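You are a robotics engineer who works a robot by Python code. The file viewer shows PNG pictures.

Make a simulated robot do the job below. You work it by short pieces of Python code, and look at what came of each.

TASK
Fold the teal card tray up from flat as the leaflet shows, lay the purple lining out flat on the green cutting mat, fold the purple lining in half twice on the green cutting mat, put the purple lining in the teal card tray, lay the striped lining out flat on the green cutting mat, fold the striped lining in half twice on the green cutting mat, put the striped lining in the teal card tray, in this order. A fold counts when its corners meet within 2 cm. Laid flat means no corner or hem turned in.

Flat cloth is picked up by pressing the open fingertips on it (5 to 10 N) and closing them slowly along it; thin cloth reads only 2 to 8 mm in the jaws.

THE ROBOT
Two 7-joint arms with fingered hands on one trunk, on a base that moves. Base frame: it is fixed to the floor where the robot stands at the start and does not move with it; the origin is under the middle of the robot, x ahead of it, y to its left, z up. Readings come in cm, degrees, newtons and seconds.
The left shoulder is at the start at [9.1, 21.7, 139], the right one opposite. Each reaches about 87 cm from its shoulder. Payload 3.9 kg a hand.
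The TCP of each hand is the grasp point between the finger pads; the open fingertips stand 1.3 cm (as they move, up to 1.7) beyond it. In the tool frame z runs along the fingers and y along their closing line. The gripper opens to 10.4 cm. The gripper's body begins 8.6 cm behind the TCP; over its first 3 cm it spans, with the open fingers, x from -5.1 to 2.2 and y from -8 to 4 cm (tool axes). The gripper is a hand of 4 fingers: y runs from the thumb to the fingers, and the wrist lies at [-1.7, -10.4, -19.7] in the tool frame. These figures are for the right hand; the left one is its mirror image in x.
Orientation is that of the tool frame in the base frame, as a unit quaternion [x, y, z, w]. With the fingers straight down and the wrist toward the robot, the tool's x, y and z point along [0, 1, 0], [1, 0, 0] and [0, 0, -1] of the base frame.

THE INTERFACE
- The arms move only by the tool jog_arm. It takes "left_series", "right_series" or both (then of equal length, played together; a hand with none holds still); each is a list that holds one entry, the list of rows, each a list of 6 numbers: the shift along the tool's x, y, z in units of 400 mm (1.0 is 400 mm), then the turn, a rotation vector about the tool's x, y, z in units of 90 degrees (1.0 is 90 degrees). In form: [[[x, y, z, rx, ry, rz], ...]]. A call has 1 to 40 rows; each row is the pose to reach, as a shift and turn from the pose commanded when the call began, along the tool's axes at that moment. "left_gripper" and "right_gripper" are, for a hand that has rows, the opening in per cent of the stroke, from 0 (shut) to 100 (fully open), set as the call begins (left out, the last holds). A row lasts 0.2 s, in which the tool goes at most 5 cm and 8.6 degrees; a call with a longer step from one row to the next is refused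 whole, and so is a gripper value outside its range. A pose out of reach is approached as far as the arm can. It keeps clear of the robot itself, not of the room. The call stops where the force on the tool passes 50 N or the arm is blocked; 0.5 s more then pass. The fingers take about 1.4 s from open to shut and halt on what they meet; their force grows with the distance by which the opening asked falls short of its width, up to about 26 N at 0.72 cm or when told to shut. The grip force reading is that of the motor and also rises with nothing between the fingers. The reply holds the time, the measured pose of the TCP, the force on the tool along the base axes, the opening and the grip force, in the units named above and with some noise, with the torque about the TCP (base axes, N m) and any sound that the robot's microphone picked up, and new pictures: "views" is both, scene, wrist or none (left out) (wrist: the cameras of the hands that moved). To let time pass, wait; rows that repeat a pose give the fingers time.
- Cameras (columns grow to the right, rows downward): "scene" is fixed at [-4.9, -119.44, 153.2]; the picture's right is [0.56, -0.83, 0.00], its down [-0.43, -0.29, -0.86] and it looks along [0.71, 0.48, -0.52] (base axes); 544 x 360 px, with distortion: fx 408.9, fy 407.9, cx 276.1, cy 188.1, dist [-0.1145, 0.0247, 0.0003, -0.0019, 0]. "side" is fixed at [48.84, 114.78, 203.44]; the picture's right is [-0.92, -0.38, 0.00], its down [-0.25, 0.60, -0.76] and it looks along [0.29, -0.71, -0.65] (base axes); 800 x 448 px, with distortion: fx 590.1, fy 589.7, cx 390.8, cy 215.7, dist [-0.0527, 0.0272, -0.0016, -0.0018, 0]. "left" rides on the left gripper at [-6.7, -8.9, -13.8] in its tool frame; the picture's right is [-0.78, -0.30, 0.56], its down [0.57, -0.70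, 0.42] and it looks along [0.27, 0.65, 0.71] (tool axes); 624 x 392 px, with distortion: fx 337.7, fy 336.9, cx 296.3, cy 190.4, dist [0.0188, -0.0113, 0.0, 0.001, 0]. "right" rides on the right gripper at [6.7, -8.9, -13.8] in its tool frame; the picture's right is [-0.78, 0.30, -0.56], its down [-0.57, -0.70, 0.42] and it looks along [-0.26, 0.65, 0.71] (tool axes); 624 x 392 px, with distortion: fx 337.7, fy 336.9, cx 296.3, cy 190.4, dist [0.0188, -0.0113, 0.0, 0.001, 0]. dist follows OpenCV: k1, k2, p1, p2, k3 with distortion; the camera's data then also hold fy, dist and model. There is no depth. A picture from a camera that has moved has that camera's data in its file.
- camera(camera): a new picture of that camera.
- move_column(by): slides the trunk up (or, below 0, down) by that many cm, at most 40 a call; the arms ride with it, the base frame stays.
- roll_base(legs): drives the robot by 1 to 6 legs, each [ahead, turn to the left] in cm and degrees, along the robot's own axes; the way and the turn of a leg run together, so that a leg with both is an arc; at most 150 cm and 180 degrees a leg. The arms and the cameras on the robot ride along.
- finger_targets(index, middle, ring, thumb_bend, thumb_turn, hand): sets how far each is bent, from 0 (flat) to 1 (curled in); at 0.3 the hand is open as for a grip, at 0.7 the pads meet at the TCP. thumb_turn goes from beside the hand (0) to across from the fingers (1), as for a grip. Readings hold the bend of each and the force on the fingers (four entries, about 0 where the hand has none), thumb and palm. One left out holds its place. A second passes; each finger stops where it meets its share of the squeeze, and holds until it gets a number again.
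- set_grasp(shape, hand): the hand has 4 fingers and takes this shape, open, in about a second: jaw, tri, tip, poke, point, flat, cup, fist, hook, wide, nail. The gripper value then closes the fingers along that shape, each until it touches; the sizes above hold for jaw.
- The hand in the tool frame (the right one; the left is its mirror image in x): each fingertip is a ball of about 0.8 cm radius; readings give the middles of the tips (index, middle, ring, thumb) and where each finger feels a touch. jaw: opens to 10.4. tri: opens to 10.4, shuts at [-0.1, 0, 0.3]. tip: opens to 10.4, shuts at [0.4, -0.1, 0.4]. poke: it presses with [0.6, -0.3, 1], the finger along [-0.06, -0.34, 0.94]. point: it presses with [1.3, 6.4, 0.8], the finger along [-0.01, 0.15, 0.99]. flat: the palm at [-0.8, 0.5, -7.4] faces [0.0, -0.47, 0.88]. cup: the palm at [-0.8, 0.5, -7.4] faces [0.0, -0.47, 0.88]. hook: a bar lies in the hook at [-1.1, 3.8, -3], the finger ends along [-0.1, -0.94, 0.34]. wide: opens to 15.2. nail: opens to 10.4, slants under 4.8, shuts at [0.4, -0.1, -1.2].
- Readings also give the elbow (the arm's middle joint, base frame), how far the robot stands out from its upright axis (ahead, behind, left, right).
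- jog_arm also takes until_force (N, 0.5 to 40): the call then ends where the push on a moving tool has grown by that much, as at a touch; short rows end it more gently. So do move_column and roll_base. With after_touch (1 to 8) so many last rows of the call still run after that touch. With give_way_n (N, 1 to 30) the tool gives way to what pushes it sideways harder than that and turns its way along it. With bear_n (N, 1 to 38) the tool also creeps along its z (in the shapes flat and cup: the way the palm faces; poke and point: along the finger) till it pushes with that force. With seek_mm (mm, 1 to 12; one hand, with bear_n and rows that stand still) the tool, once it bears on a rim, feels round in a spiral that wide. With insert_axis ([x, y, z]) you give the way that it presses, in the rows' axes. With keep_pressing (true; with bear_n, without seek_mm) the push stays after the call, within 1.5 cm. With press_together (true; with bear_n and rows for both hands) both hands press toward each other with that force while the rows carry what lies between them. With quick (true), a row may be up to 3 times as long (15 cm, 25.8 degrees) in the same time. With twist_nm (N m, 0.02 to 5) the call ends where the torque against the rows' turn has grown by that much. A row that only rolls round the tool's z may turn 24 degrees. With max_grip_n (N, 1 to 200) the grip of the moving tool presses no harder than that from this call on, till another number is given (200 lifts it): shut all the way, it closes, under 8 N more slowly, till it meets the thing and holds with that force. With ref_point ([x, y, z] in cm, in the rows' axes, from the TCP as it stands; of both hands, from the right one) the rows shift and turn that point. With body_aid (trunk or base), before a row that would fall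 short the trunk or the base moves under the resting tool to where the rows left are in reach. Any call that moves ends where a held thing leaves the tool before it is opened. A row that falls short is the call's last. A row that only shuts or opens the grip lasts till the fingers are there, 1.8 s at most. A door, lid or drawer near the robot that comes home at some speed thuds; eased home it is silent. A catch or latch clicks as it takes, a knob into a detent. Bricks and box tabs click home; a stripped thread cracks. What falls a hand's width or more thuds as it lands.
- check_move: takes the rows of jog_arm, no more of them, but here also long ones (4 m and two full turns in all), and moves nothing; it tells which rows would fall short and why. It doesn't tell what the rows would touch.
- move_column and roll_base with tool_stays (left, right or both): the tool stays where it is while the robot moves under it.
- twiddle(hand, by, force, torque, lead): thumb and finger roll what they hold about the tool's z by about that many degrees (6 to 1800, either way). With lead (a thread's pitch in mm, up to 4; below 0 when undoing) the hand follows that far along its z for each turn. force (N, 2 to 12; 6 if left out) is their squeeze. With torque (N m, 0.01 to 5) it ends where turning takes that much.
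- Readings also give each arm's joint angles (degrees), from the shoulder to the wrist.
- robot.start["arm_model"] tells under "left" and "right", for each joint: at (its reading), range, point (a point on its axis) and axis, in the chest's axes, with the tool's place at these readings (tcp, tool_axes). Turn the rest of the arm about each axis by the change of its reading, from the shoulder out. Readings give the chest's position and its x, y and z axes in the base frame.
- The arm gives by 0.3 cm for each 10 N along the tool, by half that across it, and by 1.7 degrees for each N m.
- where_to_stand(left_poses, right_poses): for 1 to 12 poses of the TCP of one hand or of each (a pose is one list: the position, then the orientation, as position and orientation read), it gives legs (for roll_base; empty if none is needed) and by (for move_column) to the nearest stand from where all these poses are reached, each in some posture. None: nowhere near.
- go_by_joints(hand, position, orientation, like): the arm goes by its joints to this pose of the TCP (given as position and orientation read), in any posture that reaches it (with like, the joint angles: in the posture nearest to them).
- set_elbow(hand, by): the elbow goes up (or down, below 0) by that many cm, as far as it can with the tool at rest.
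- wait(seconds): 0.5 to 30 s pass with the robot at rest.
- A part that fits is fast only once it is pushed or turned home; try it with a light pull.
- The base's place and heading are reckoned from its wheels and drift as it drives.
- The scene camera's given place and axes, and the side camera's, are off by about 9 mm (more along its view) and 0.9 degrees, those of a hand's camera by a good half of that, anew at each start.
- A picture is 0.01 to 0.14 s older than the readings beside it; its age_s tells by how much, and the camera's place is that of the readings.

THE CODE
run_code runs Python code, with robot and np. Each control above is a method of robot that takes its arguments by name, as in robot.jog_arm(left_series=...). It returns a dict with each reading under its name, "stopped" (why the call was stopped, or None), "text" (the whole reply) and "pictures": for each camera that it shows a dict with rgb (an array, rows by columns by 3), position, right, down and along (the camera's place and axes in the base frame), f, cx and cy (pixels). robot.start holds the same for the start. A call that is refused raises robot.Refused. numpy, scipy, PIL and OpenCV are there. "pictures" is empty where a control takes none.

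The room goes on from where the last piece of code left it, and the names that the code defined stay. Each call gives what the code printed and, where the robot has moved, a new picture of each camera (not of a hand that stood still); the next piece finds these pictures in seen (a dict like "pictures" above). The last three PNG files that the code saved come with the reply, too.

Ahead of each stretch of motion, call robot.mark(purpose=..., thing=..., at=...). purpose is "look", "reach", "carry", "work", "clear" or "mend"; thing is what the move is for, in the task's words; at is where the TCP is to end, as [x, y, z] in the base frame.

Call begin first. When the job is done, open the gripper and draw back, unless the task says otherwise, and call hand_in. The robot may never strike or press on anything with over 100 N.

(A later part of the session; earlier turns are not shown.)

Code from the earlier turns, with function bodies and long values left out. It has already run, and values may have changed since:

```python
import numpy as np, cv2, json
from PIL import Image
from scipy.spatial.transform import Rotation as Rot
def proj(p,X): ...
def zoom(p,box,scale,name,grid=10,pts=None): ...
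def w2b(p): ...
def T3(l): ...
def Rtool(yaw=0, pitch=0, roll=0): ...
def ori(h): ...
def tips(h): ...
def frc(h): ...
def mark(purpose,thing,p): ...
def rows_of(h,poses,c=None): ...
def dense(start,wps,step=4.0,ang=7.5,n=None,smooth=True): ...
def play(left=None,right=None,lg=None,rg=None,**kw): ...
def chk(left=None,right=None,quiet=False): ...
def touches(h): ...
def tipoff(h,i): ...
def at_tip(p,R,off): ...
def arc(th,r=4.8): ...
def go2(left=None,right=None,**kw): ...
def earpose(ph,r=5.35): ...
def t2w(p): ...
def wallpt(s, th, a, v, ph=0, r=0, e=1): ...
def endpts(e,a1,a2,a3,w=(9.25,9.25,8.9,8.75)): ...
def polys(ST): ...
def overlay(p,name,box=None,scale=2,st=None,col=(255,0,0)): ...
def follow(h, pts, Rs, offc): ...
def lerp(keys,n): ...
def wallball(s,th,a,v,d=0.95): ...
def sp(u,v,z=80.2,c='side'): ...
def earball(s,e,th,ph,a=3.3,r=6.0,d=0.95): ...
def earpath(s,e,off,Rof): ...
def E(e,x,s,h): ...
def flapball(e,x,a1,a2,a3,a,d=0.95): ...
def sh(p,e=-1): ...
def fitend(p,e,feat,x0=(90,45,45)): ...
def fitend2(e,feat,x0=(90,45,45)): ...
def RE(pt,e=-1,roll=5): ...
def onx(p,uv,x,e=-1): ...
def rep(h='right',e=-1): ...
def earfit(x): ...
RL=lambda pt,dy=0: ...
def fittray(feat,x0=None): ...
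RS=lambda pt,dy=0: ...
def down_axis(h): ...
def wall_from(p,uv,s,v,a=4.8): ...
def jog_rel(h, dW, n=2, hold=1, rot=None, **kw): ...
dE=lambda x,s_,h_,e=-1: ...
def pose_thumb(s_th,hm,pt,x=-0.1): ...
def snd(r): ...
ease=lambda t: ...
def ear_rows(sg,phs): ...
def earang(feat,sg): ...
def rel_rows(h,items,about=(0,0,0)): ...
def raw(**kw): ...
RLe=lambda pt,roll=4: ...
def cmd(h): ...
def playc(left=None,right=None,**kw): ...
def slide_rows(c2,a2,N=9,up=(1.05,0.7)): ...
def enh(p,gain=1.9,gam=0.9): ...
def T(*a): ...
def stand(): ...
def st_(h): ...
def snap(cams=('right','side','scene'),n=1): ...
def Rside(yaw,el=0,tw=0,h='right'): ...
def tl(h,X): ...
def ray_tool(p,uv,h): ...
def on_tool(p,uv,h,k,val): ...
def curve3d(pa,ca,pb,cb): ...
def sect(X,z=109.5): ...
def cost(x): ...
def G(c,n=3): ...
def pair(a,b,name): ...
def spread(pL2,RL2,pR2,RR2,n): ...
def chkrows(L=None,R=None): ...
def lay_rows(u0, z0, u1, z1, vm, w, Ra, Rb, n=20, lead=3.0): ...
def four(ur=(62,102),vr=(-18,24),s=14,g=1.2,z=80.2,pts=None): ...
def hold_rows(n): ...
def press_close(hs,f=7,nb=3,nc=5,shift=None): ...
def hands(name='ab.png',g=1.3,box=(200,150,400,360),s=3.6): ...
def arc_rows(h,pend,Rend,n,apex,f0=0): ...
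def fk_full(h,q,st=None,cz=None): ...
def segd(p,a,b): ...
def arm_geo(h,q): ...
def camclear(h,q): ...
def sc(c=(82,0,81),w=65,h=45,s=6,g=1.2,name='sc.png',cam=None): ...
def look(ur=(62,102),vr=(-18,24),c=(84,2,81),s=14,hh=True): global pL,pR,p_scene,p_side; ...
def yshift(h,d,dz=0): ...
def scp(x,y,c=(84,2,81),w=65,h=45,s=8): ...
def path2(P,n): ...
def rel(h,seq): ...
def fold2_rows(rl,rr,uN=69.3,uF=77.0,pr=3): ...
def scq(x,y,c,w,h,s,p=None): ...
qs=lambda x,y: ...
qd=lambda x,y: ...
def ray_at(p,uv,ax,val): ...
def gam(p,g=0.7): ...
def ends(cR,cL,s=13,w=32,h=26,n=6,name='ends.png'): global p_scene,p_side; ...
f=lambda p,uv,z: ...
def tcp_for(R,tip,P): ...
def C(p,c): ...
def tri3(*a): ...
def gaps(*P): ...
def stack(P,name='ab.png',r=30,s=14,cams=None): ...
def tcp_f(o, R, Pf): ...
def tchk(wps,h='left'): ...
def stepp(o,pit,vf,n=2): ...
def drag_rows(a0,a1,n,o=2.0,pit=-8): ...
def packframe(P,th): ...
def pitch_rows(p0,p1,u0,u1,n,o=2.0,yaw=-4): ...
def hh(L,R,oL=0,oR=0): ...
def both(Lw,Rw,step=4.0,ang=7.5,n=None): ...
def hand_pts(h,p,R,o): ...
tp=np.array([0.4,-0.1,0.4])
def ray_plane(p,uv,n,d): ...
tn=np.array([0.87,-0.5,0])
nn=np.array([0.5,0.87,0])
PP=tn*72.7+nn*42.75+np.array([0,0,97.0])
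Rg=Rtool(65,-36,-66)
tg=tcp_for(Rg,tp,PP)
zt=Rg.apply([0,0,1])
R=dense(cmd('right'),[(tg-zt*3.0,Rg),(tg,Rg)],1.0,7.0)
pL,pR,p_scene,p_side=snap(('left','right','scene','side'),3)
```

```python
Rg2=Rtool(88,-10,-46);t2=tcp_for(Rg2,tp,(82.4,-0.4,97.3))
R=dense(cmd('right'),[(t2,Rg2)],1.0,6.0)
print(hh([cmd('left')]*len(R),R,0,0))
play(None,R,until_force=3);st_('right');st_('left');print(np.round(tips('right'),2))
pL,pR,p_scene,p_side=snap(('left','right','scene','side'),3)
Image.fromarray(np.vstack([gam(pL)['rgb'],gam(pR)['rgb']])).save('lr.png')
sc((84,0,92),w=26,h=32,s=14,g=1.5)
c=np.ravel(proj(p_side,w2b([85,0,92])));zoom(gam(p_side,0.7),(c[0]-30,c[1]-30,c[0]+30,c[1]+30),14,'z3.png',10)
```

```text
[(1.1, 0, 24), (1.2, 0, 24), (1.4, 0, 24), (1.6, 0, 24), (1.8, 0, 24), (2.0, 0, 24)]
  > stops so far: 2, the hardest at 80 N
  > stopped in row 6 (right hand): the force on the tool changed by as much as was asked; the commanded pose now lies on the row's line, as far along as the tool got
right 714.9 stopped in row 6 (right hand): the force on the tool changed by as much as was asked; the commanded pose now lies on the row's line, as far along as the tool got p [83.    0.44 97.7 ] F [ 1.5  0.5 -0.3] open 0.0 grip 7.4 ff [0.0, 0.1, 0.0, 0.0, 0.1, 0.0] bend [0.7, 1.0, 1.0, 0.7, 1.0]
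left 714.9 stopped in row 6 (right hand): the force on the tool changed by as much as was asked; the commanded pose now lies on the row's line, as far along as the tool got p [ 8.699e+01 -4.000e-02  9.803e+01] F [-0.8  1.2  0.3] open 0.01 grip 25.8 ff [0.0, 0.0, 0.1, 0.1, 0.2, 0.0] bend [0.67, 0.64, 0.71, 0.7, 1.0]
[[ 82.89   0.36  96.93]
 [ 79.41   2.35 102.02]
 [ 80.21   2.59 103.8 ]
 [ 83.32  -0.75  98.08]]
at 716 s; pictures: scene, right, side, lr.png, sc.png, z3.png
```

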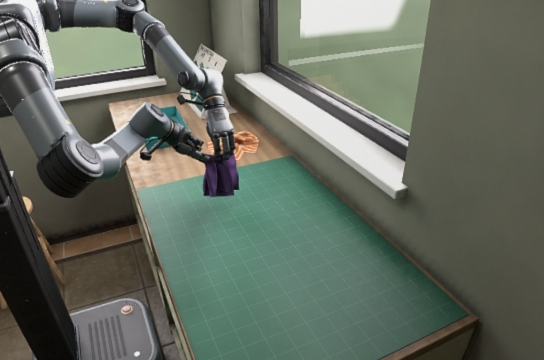

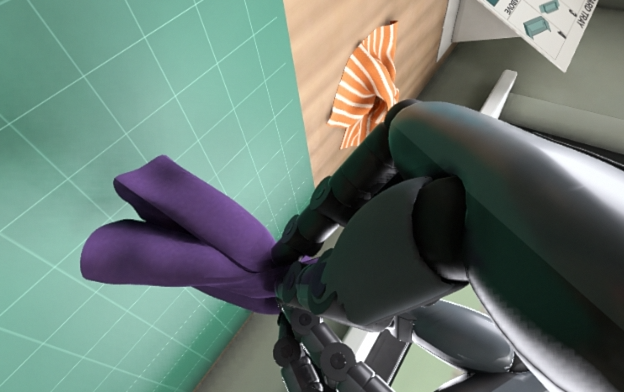

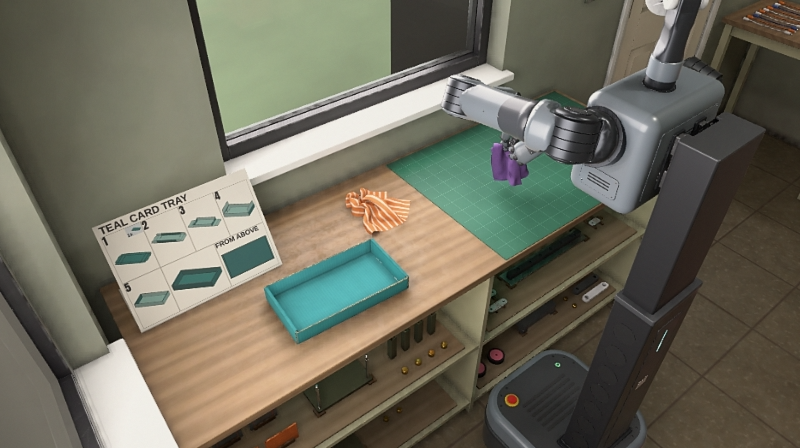

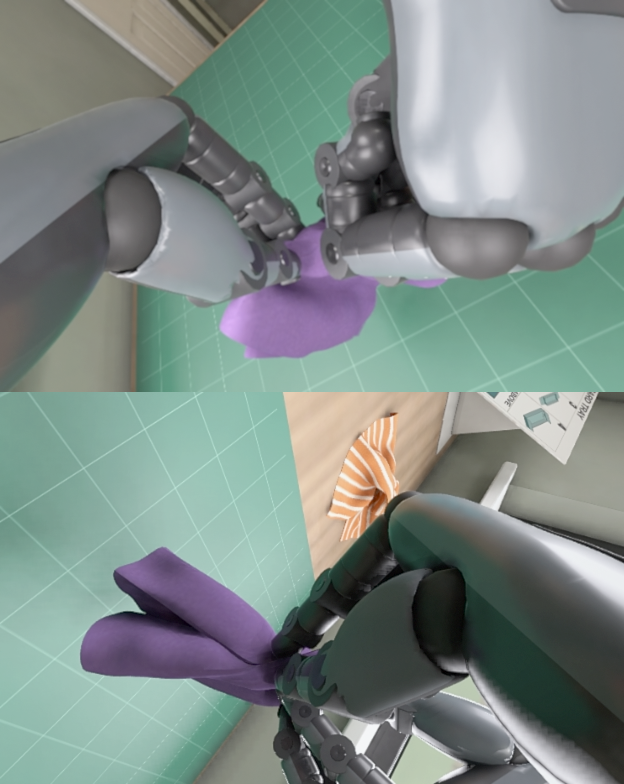

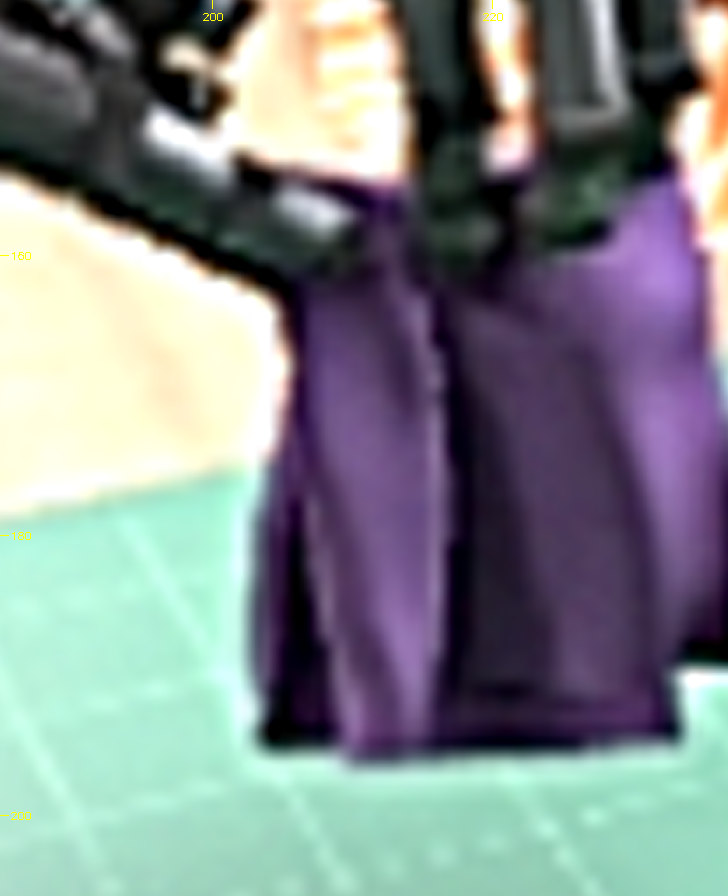

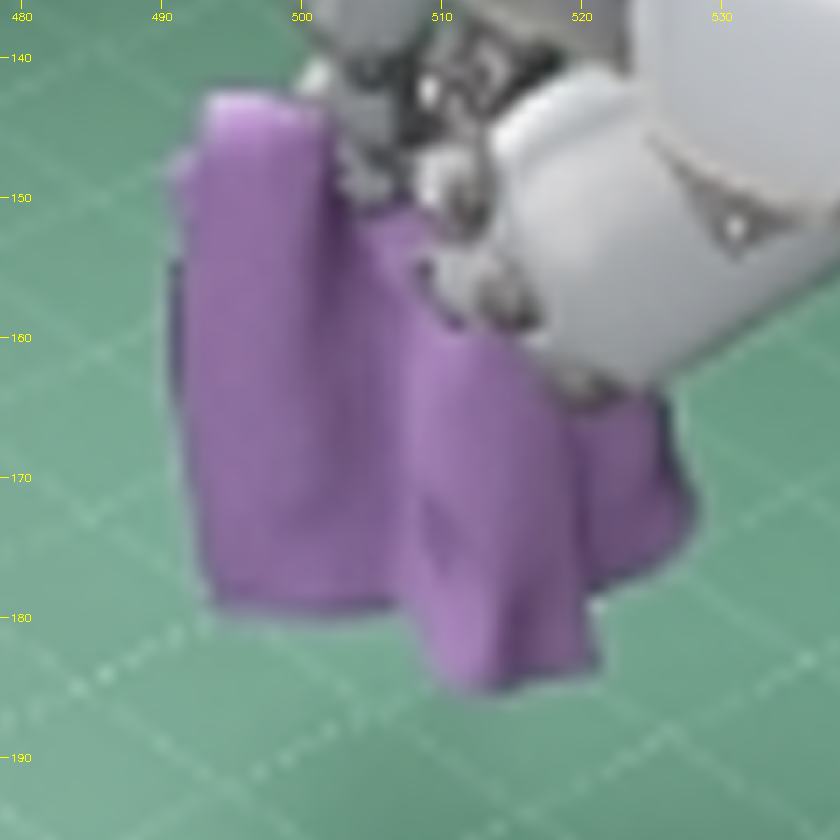

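```python
def pair_rows(track,ref=None):
    # track: list of (point for the left TCP, rotvec in degrees about that point); the right hand keeps its place relative to the left
    (pl,Rl),(pr,Rr)=cmd('left'),cmd('right');L=[];R=[]
    for P,rv in track:
        Q=Rot.from_rotvec(np.radians(np.array(rv,float)));P=np.array(P,float)
        L.append((P,Q*Rl));R.append((P+Q.apply(pr-pl),Q*Rr))
    return L,R
print(cmd('left')[0],cmd('right')[0],np.round(ori('right').apply([0,0,1]),2),np.round(ori('right').apply([0,1,0]),2))
key=np.array([(0,98,0),(-3.2,96.5,0),(-4,93.8,3),(-2.5,91.9,7),(0,90.7,11),(3,89.5,15),(6,87.6,19),(8.5,85.4,22),(10.7,83.7,24),(12,83.1,24)],float)
Q=path2(key,20)
track=[((87-3*min(1,(k+1)/5),q[0],q[1]),(-q[2],0,0)) for k,q in enumerate(Q)]
L,R=pair_rows(track)
print(np.round(L[-1][1].apply([0,0,1]),2),chkrows(L,R))
a,ra=hand_pts('right',*R[-1],0);print('right lowest',(a[:,2]-ra).min(),np.round(R[-1][0],2))
```

```text
[ 8.69899517e+01 -3.88431582e-02  9.80300000e+01] [83.00417473  0.4363223  97.7       ] [ 0.74 -0.32 -0.59] [ 0.14  0.93 -0.34]
[-0.   -0.4  -0.91] True
right lowest 80.24539715182728 [80.01 12.3  82.61]
at 716 s; pictures: scene, side
```

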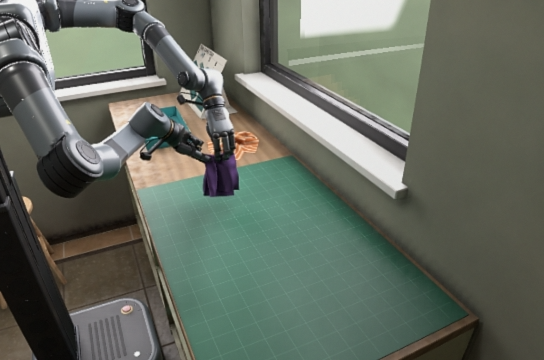

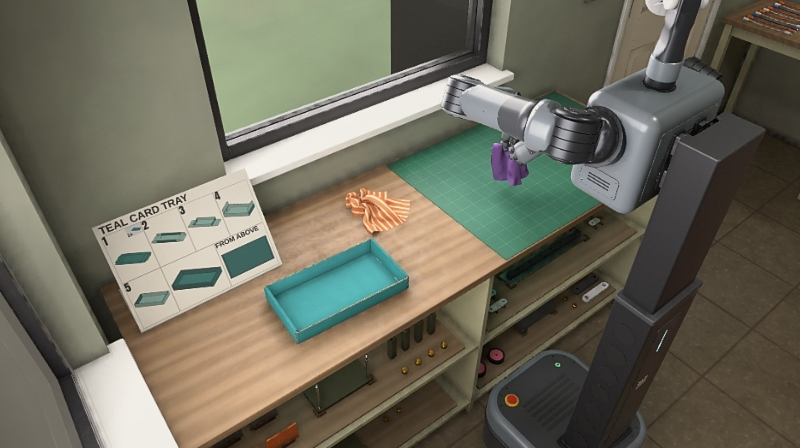

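```python
(pl,Rl),(pr,Rr)=cmd('left'),cmd('right')
off=(pr+Rr.apply(tp))-(pl+Rl.apply([0,0.4,0.35]))+np.array([0.1,0,0]);print(off)
key[:,2]*=22/24;key[-1,1]=83.2;Q=path2(key,20)
L=[];R=[]
for k,q in enumerate(Q):
    P=np.array([87-3*min(1,(k+1)/5),q[0],q[1]]);Rl2=Rot.from_rotvec(np.radians([-q[2],0,0]))*Rl;Rr2=Rot.from_rotvec(np.radians([-q[2]*0.15,0,0]))*Rr
    L.append((P,Rl2));R.append((P+Rl2.apply([0,0.4,0.35])+off-Rr2.apply(tp),Rr2))
a,ra=hand_pts('right',*R[-1],0);print('right lowest',(a[:,2]-ra).min(),np.round(R[-1][0],2),hh(L,R)[::3],chkrows(L,R))
mark('mend','purple lining',L[-1][0])
play(L,R);st_('left');st_('right')
pL,pR,p_scene,p_side=snap(('left','right','scene','side'),3)
Image.fromarray(np.vstack([gam(pL)['rgb'],gam(pR)['rgb']])).save('lr.png')
sc((84,6,82),w=36,h=28,s=13,g=1.1)
```

```text
[-3.86354782  0.58174929 -0.4728287 ]
right lowest 81.13550617203455 [80.11 12.4  83.03] [(1.3, 0, 24), (1.3, 0, 24), (1.3, 0, 24), (1.3, 0, 24), (1.3, 0, 24), (1.3, 0, 24), (1.3, 0, 24)] True
  > stops so far: 2, the hardest at 80 N
left 720.2 None p [83.93 11.93 83.01] F [ 0.3 -0.3  0.4] open 0.01 grip 26.3 ff [0.1, 0.0, 0.1, 0.0, 0.0, 0.1] bend [0.67, 0.64, 0.71, 0.7, 1.0]
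right 720.2 None p [80.2  12.37 83.05] F [0.1 0.8 0.3] open 0.0 grip 7.0 ff [0.1, 0.0, 0.0, 0.0, 0.1, 0.0] bend [0.7, 1.0, 1.0, 0.7, 1.0]
at 720 s; pictures: scene, right, left, side, lr.png, sc.png
```

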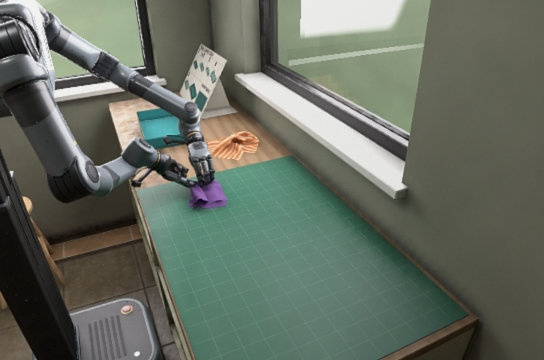

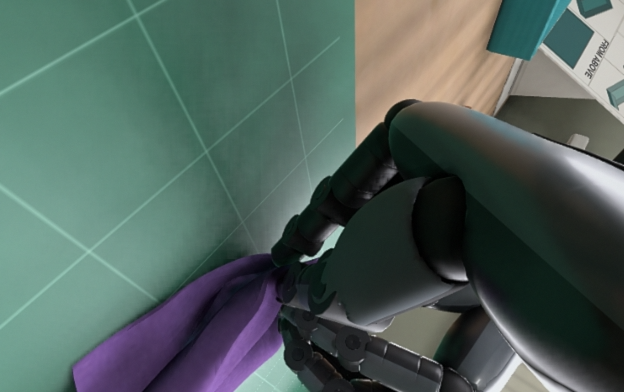

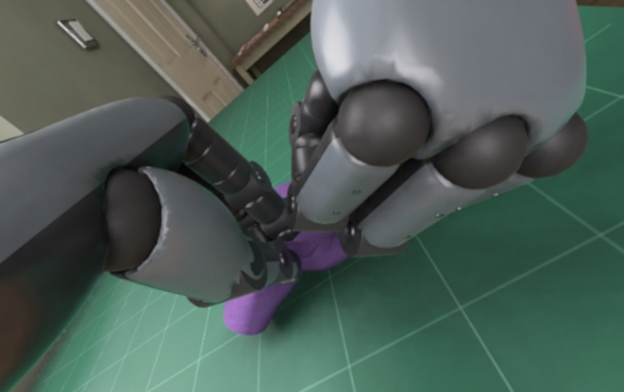

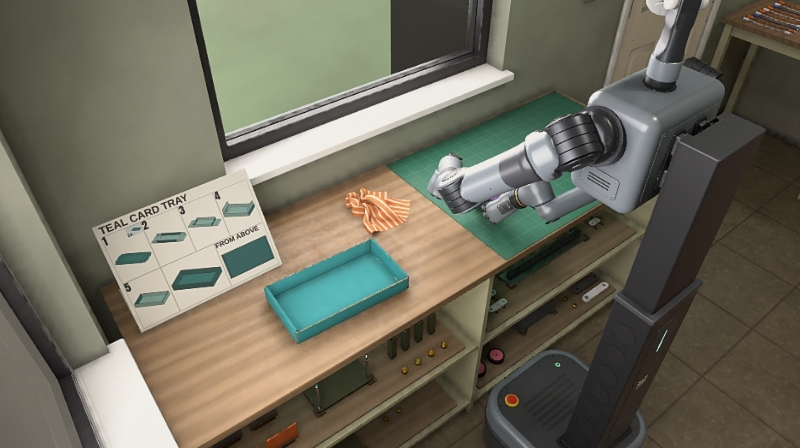

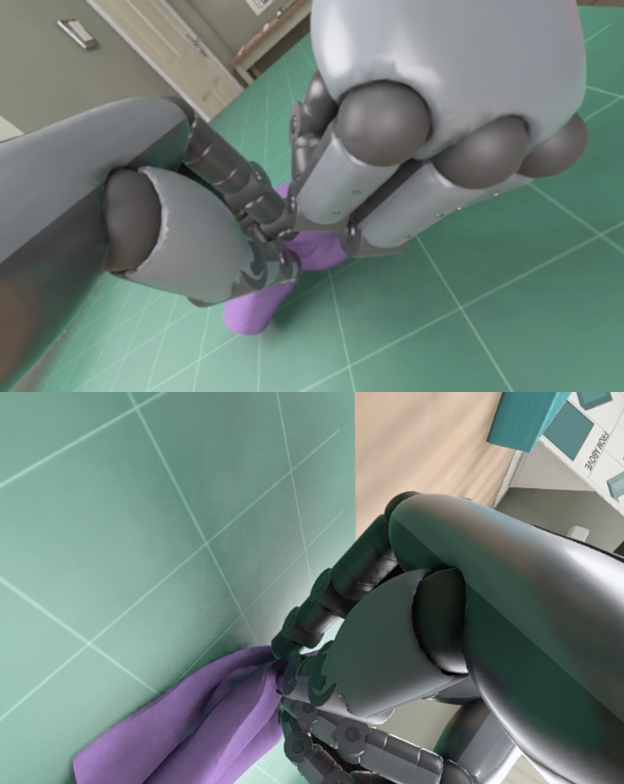

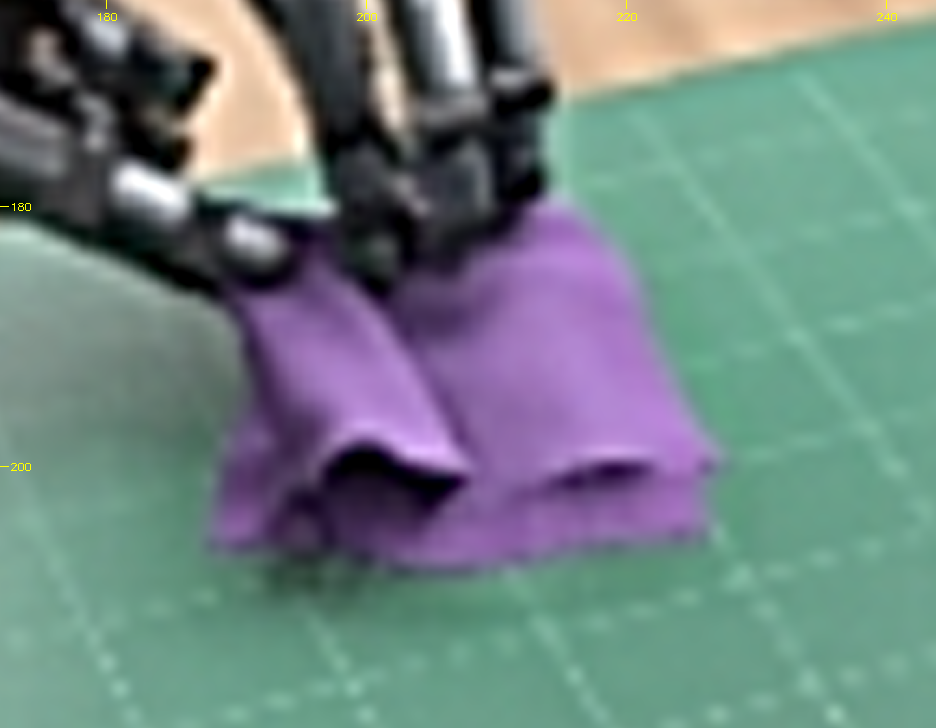

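```python
raw(left_series=hold_rows(2),left_gripper=22.);st_('left');print(np.round(tips('left'),2))
pL,pR,p_scene,p_side=snap(('left','right','scene','side'),4)
zoom(gam(pL,0.7),(190,160,400,360),4.8,'z.png',10)
sc((84,6,82),w=36,h=28,s=13,g=1.1)
```

```text
> stops so far: 2, the hardest at 80 N
left 721.5 None p [83.95 11.95 83.  ] F [ 0.1 -0.2  0.4] open 2.5 grip 0.1 ff [0.0, 0.0, 0.0, 0.0, 0.0, 0.1] bend [0.61, 0.61, 0.61, 0.6, 1.0]
[[83.03  9.9  83.41]
 [85.02 10.01 83.36]
 [87.03 10.15 83.67]
 [83.95 13.77 81.97]]
at 722 s; pictures: scene, left, side, z.png, sc.png
```

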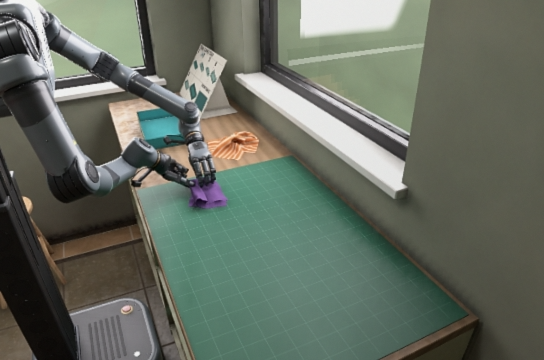

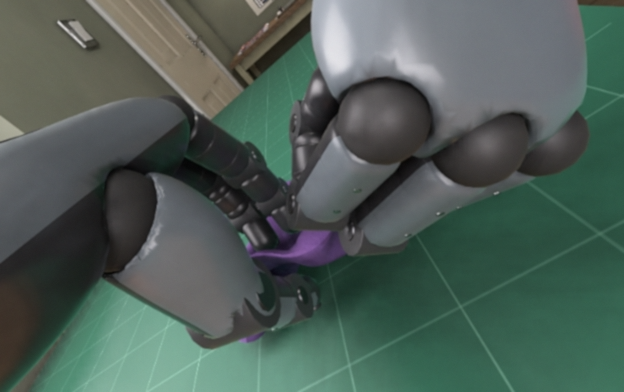

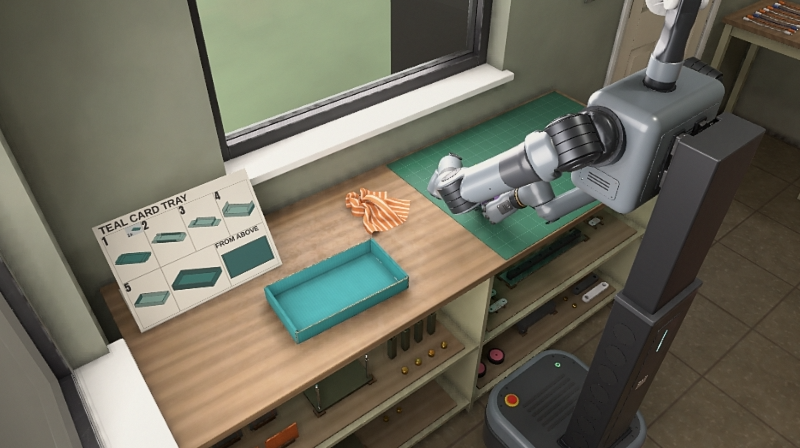

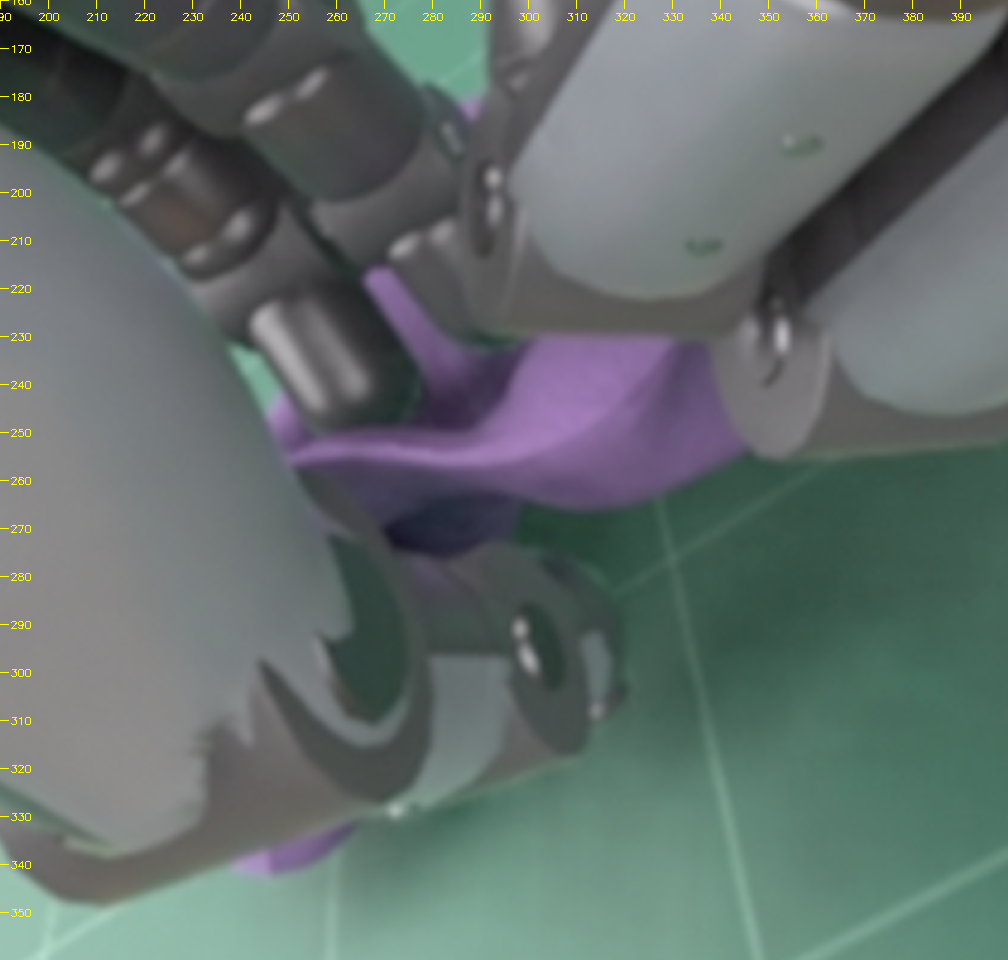

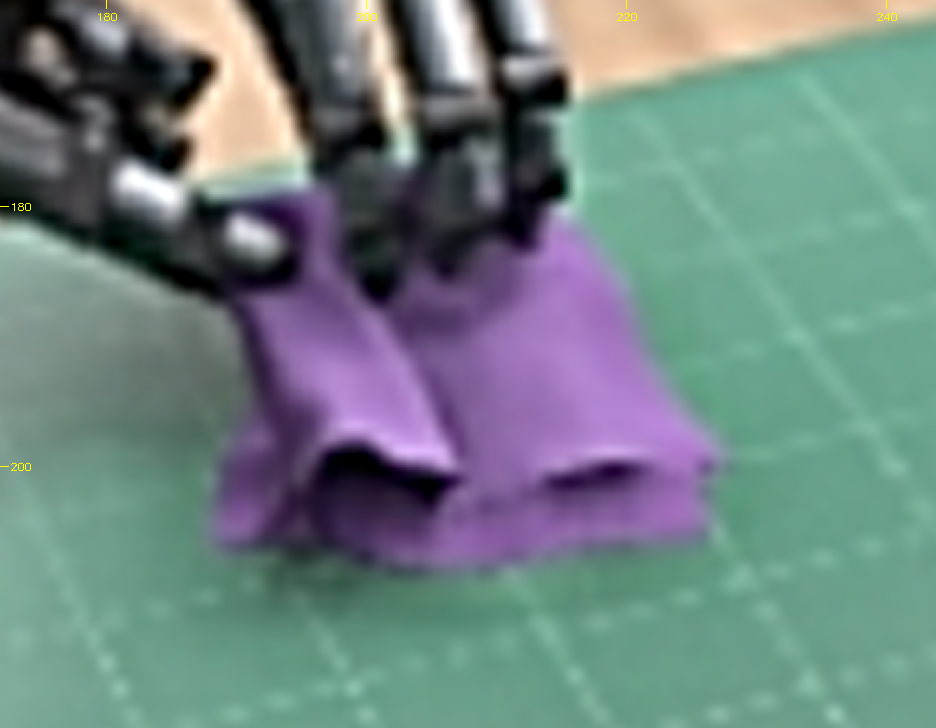

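```python
print(T((pL,(243,340)),(p_scene,(213.5,180))))
p_,R_=cmd('left')
rows=[(p_+np.array([d,0.15*d/4,0.1]),R_) for d in (0.7,1.6,2.5,3.3,3.8)]
print(chkrows(rows))
mark('reach','purple lining',rows[-1][0])
play(rows,None,lg=26);st_('left');print(np.round(tips('left'),2))
pL,pR,p_scene,p_side=snap(('left','right','scene','side'),4)
zoom(gam(pL,0.7),(190,140,460,360),3.9,'z.png',10)
sc((84,6,82),w=36,h=28,s=13,g=1.1)
```

```text
(array([88.4, 13.7, 81.4]), array([[-1.7,  0.3],
       [-0.2,  0.2]]))
True
  > stops so far: 2, the hardest at 80 N
left 722.8 None p [87.67 11.98 83.15] F [ 0.2 -0.3 -0.9] open 2.78 grip 0.0 ff [0.1, 0.0, 0.1, 0.0, 0.0, 0.0] bend [0.6, 0.6, 0.6, 0.59, 1.0]
[[86.78  9.92 83.64]
 [88.73  9.69 83.61]
 [90.82 10.05 83.87]
 [87.62 14.   82.07]]
at 723 s; pictures: scene, left, side, z.png, sc.png
```

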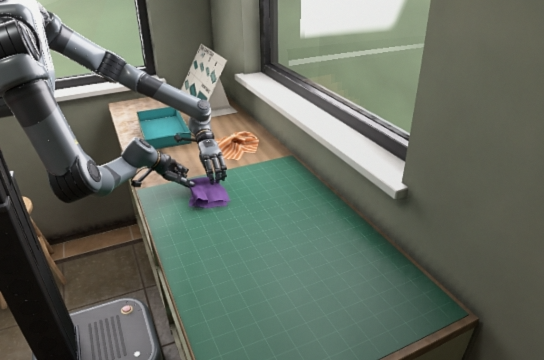

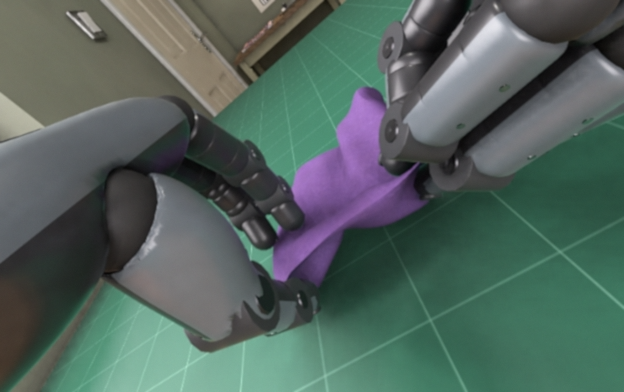

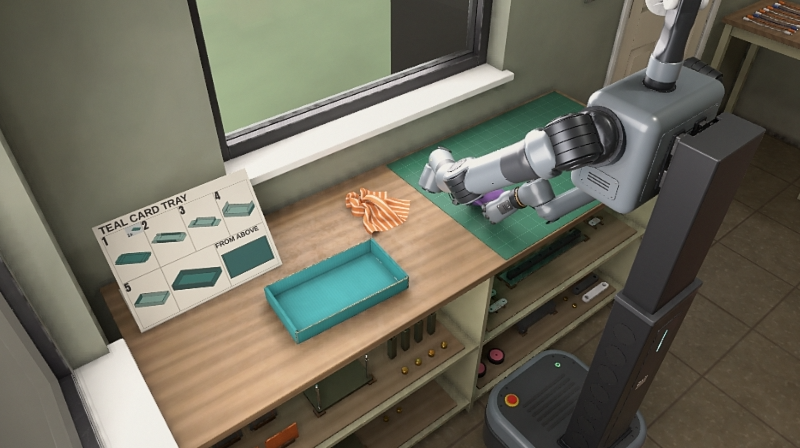

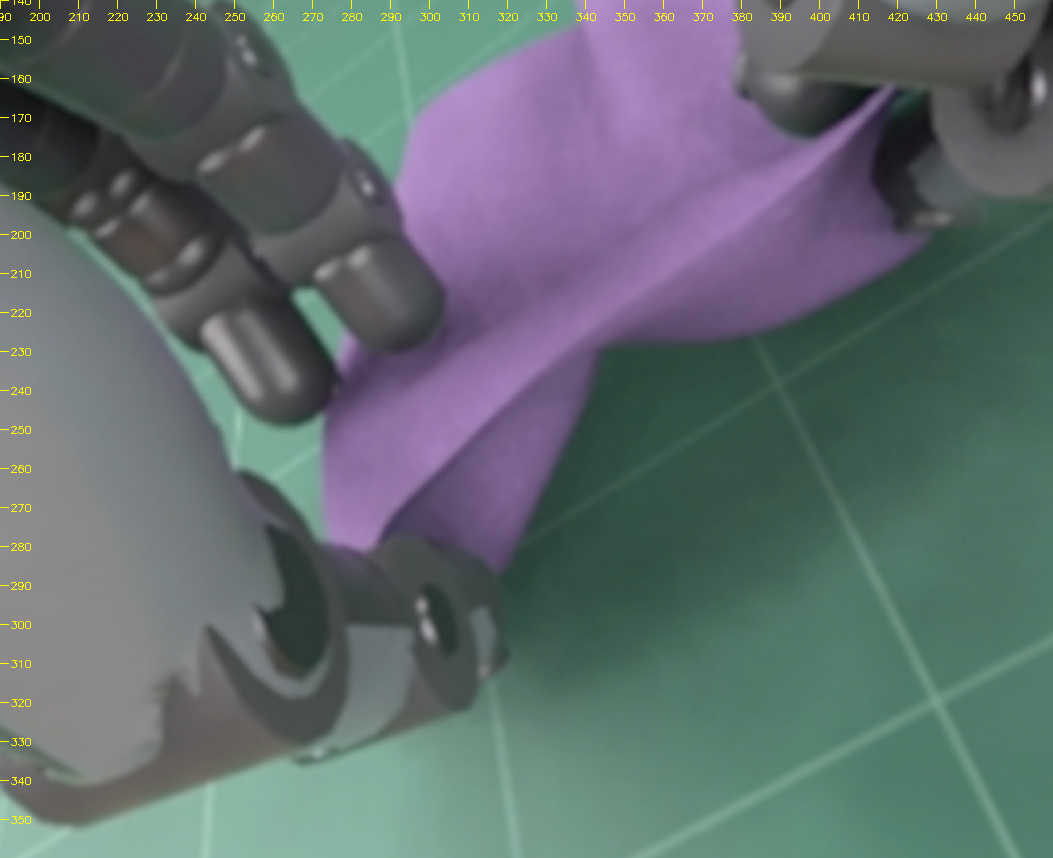

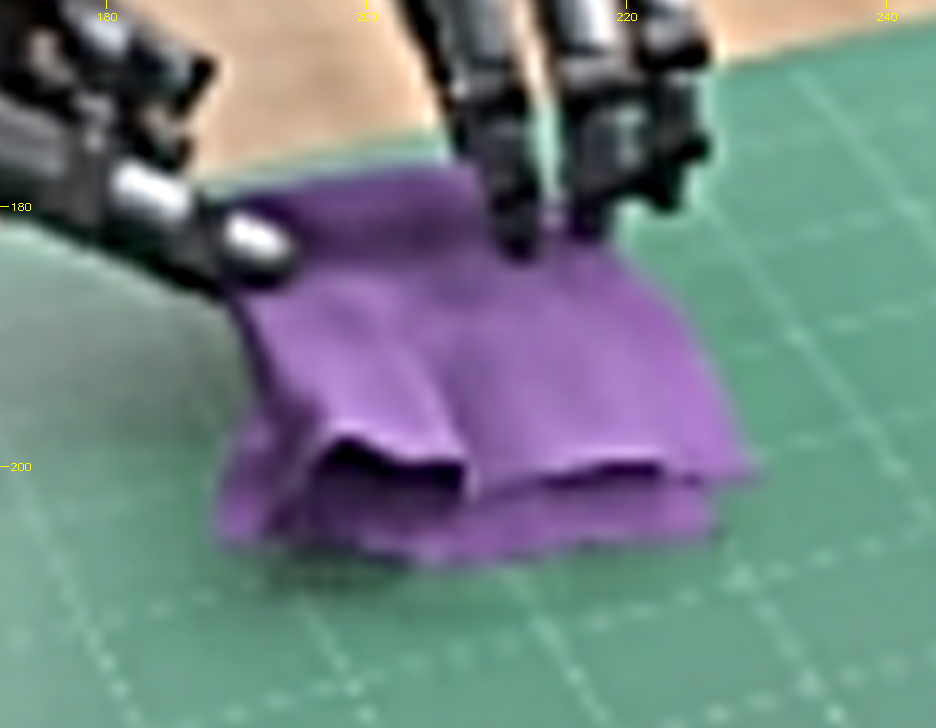

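```python
p_,R_=cmd('right');zt=R_.apply([0,0,1])
mark('mend','purple lining',(86,-7,88))
raw(right_series=hold_rows(2),right_gripper=28.,max_grip_n=200)
Rw=[(p_-zt*3.5,R_),((75,7,89),Rtool(84,-8,-36)),((78,-3,90),Rtool(82,4,-16)),((87,-7,88),Rtool(80,12,-3))]
R=dense(cmd('right'),Rw,3.0,7.0);print(hh([cmd('left')]*len(R),R,2.8,3),chkrows(None,R))
play(None,R);st_('right')
pL,pR,p_scene,p_side=snap(('left','right','scene','side'),4)
four((72,96),(-6,20),20)
zoom(gam(pR,0.75),(40,30,320,290),3.8,'z2.png',10)
```

```text
> stops so far: 2, the hardest at 80 N
[(4.3, 38, 22), (5.6, 38, 22), (7.7, 7, 19), (8.1, 7, 19), (8.5, 7, 19), (8.8, 7, 19), (9.9, 6, 19), (11.6, 5, 19), (11.8, 3, 0), (11.5, 3, 1), (11.8, 3, 1), (12.7, 3, 1)] True
  > stops so far: 2, the hardest at 80 N
right 727.1 None p [87.13 -7.   88.17] F [ 0.4 -0.3 -0.1] open 2.88 grip 0.1 ff [0.1, 0.0, 0.1, 0.0, 0.0, 0.1] bend [0.59, 0.93, 0.95, 0.59, 1.0]
at 727 s; pictures: scene, right, side, four.png, z2.png
```

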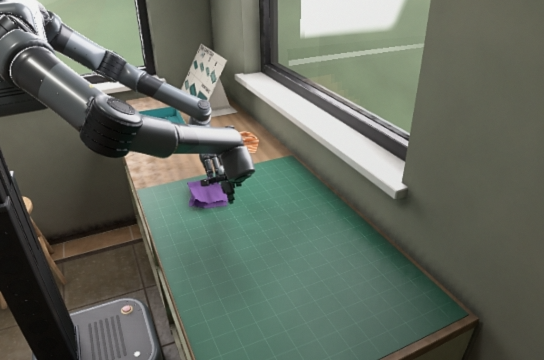

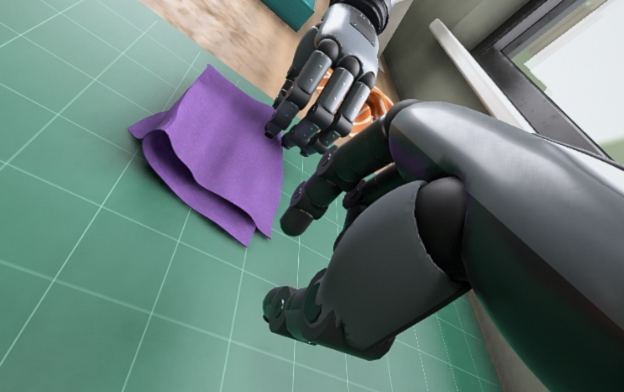

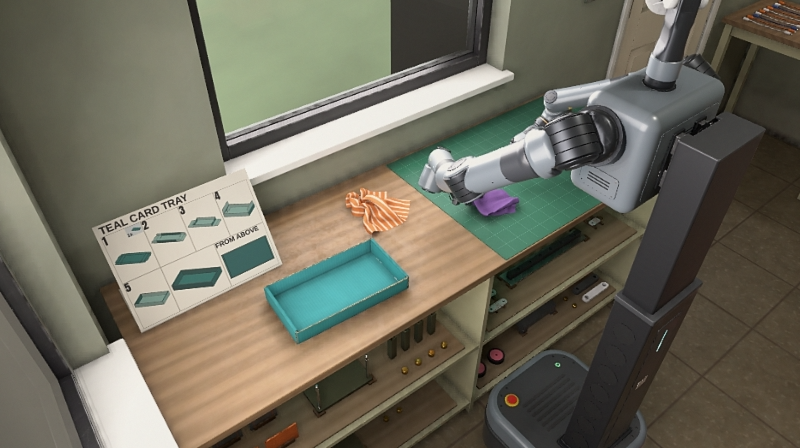

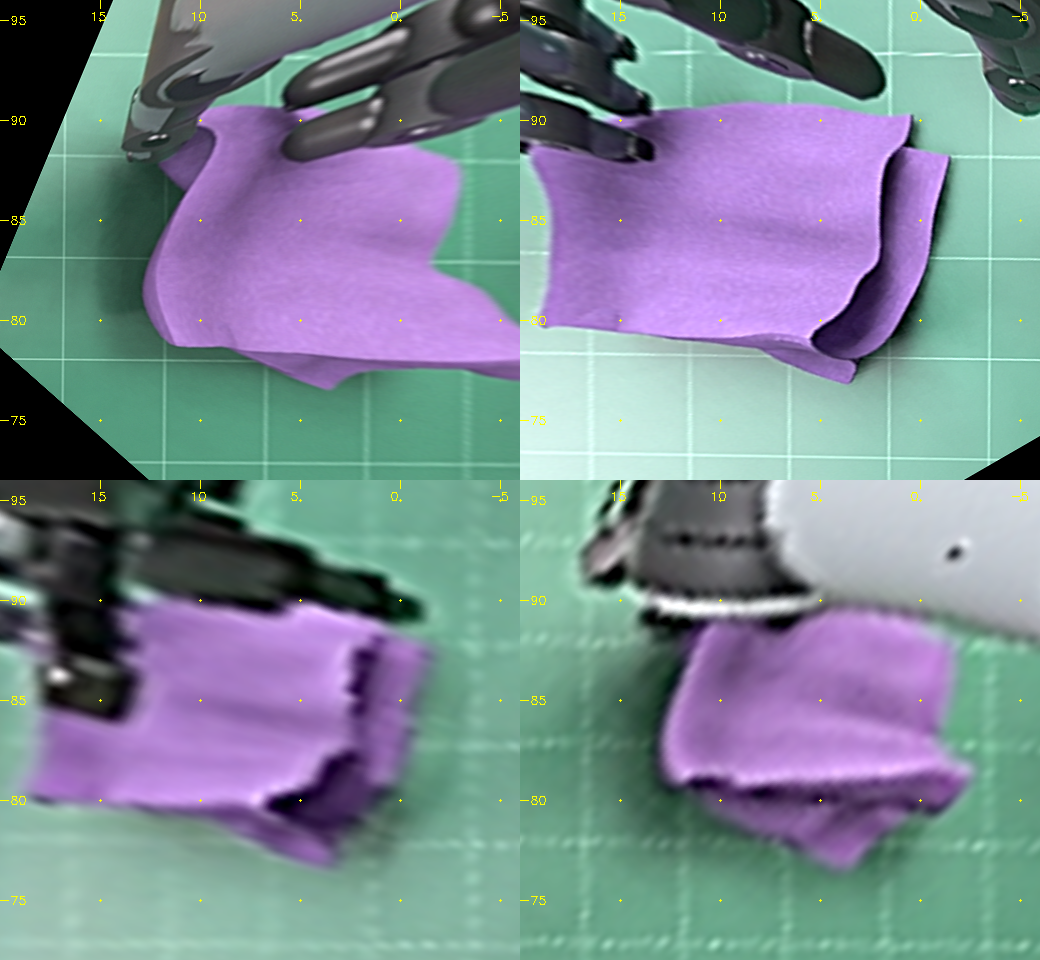

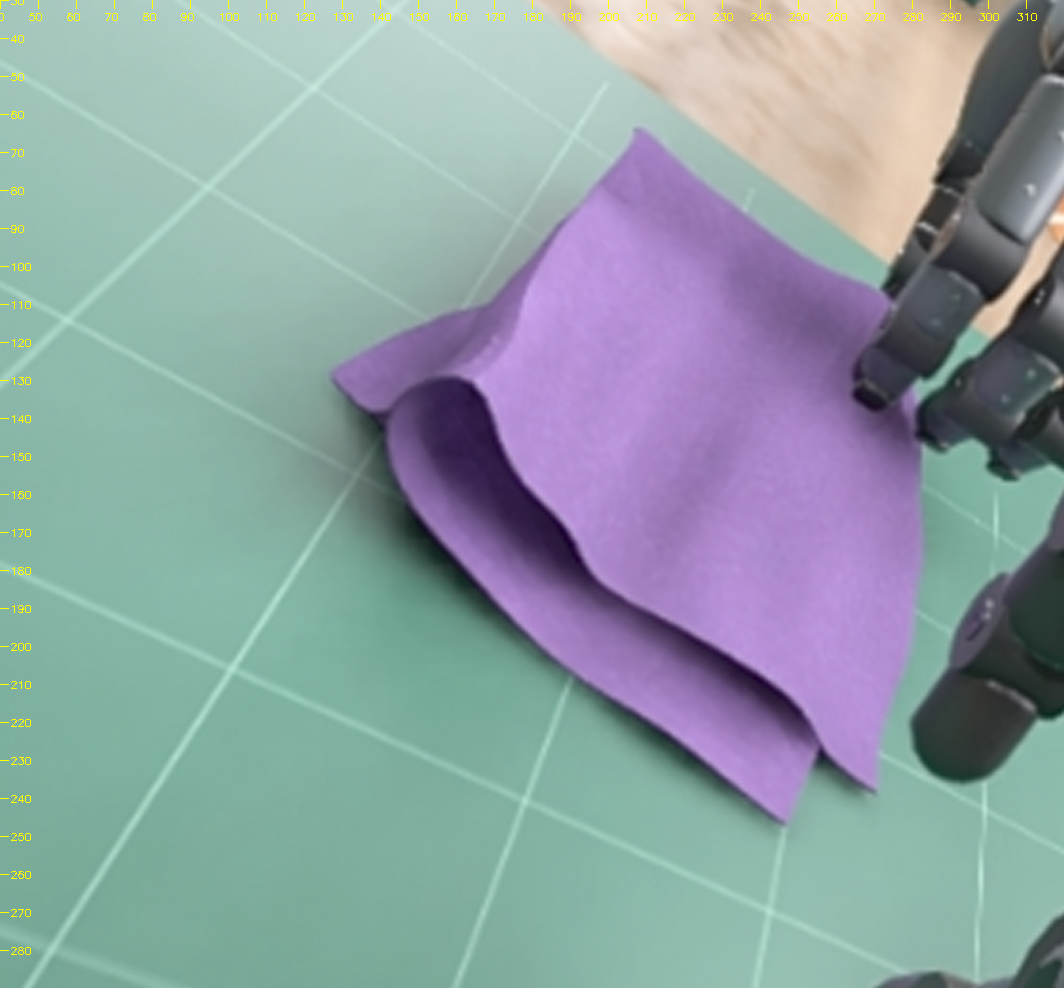

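```python
zoom(gam(pL,0.75),(230,40,500,340),3.4,'z.png',10)
c=np.ravel(proj(p_side,w2b([84,8,82])));zoom(gam(p_side,0.7),(c[0]-35,c[1]-25,c[0]+35,c[1]+25),14,'z3.png',10)
# epipolar lines of the right camera's crest points in the left picture
for uv in ((208,64),(230,84),(255,101),(273,107),(283,150)):
    print(uv,[(np.round(ray_at(pR,uv,2,z),1).tolist(),np.round(proj(pL,w2b(ray_at(pR,uv,2,z))).ravel()).tolist()) for z in (82,83,84)])
```

```text
(208, 64) [([79.6, 15.5, 82.0], [476.0, 219.0]), ([79.5, 13.7, 83.0], [444.0, 177.0]), ([79.4, 11.8, 84.0], [417.0, 141.0])]
(230, 84) [([82.3, 14.8, 82.0], [407.0, 245.0]), ([82.0, 13.0, 83.0], [387.0, 203.0]), ([81.8, 11.2, 84.0], [368.0, 167.0])]
(255, 101) [([85.3, 15.0, 82.0], [348.0, 285.0]), ([84.9, 13.1, 83.0], [335.0, 239.0]), ([84.5, 11.3, 84.0], [323.0, 200.0])]
(273, 107) [([87.5, 16.2, 82.0], [312.0, 332.0]), ([87.0, 14.3, 83.0], [302.0, 280.0]), ([86.4, 12.4, 84.0], [295.0, 234.0])]
(283, 150) [([89.4, 10.1, 82.0], [274.0, 258.0]), ([88.8, 8.5, 83.0], [270.0, 227.0]), ([88.1, 7.0, 84.0], [268.0, 197.0])]
at 727 s; pictures: z.png, z3.png
```

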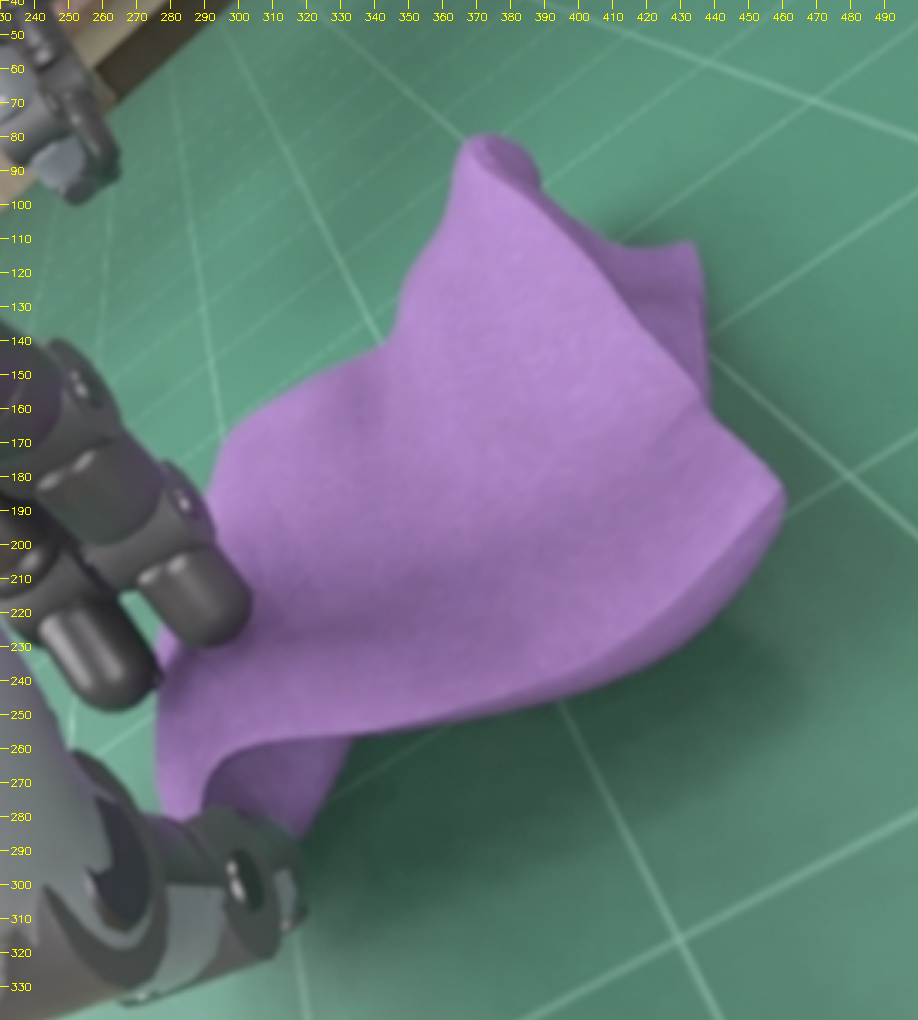

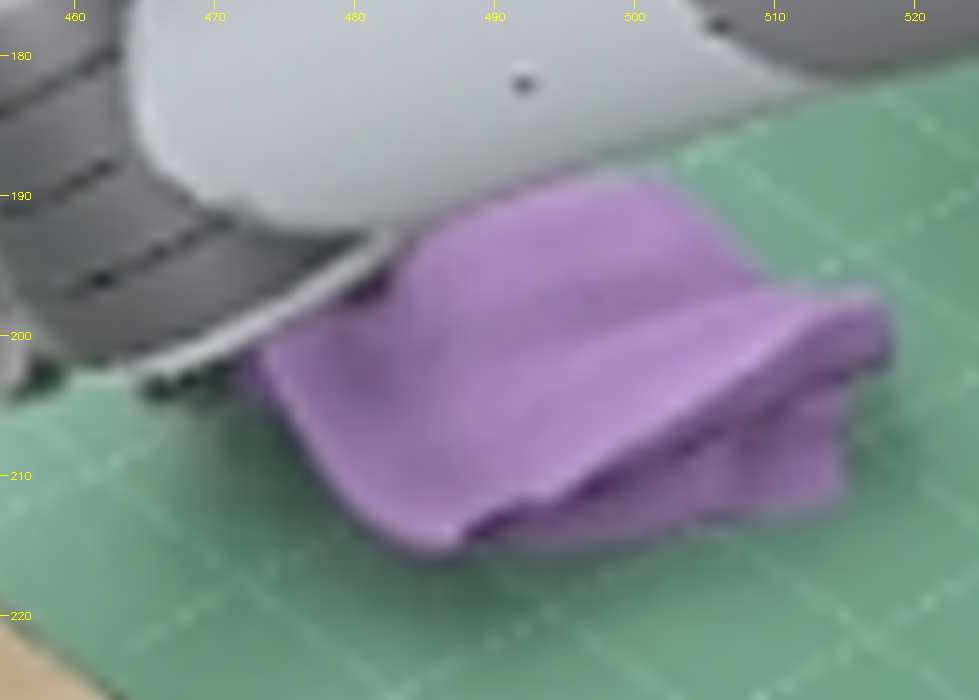

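```python
p_,R_=cmd('left')
Lw=[(p_+np.array([0.3,2.0,0.2]),Rtool(-90,25,0)),((91,16.5,85),Rtool(-85,30,0))]
print(chk(Lw,None,True))
mark('look','purple lining',Lw[-1][0])
go2(left=Lw,step=1.5);st_('left')
pL,pR,p_scene,p_side=snap(('left','right','scene','side'),4)
four((72,96),(-6,20),20)
zoom(gam(pL,0.75),(230,40,500,300),3.8,'z.png',10)
zoom(gam(pR,0.75),(100,30,340,270),4.2,'z2.png',10)
```

```text
True
  > stops so far: 2, the hardest at 80 N
left 728.5 None p [91.05 16.41 84.88] F [ 0.1 -0.5  0.8] open 2.78 grip 0.1 ff [0.1, 0.0, 0.1, 0.0, 0.1, 0.0] bend [0.6, 0.6, 0.6, 0.59, 1.0]
at 728 s; pictures: scene, left, side, four.png, z.png, z2.png
```

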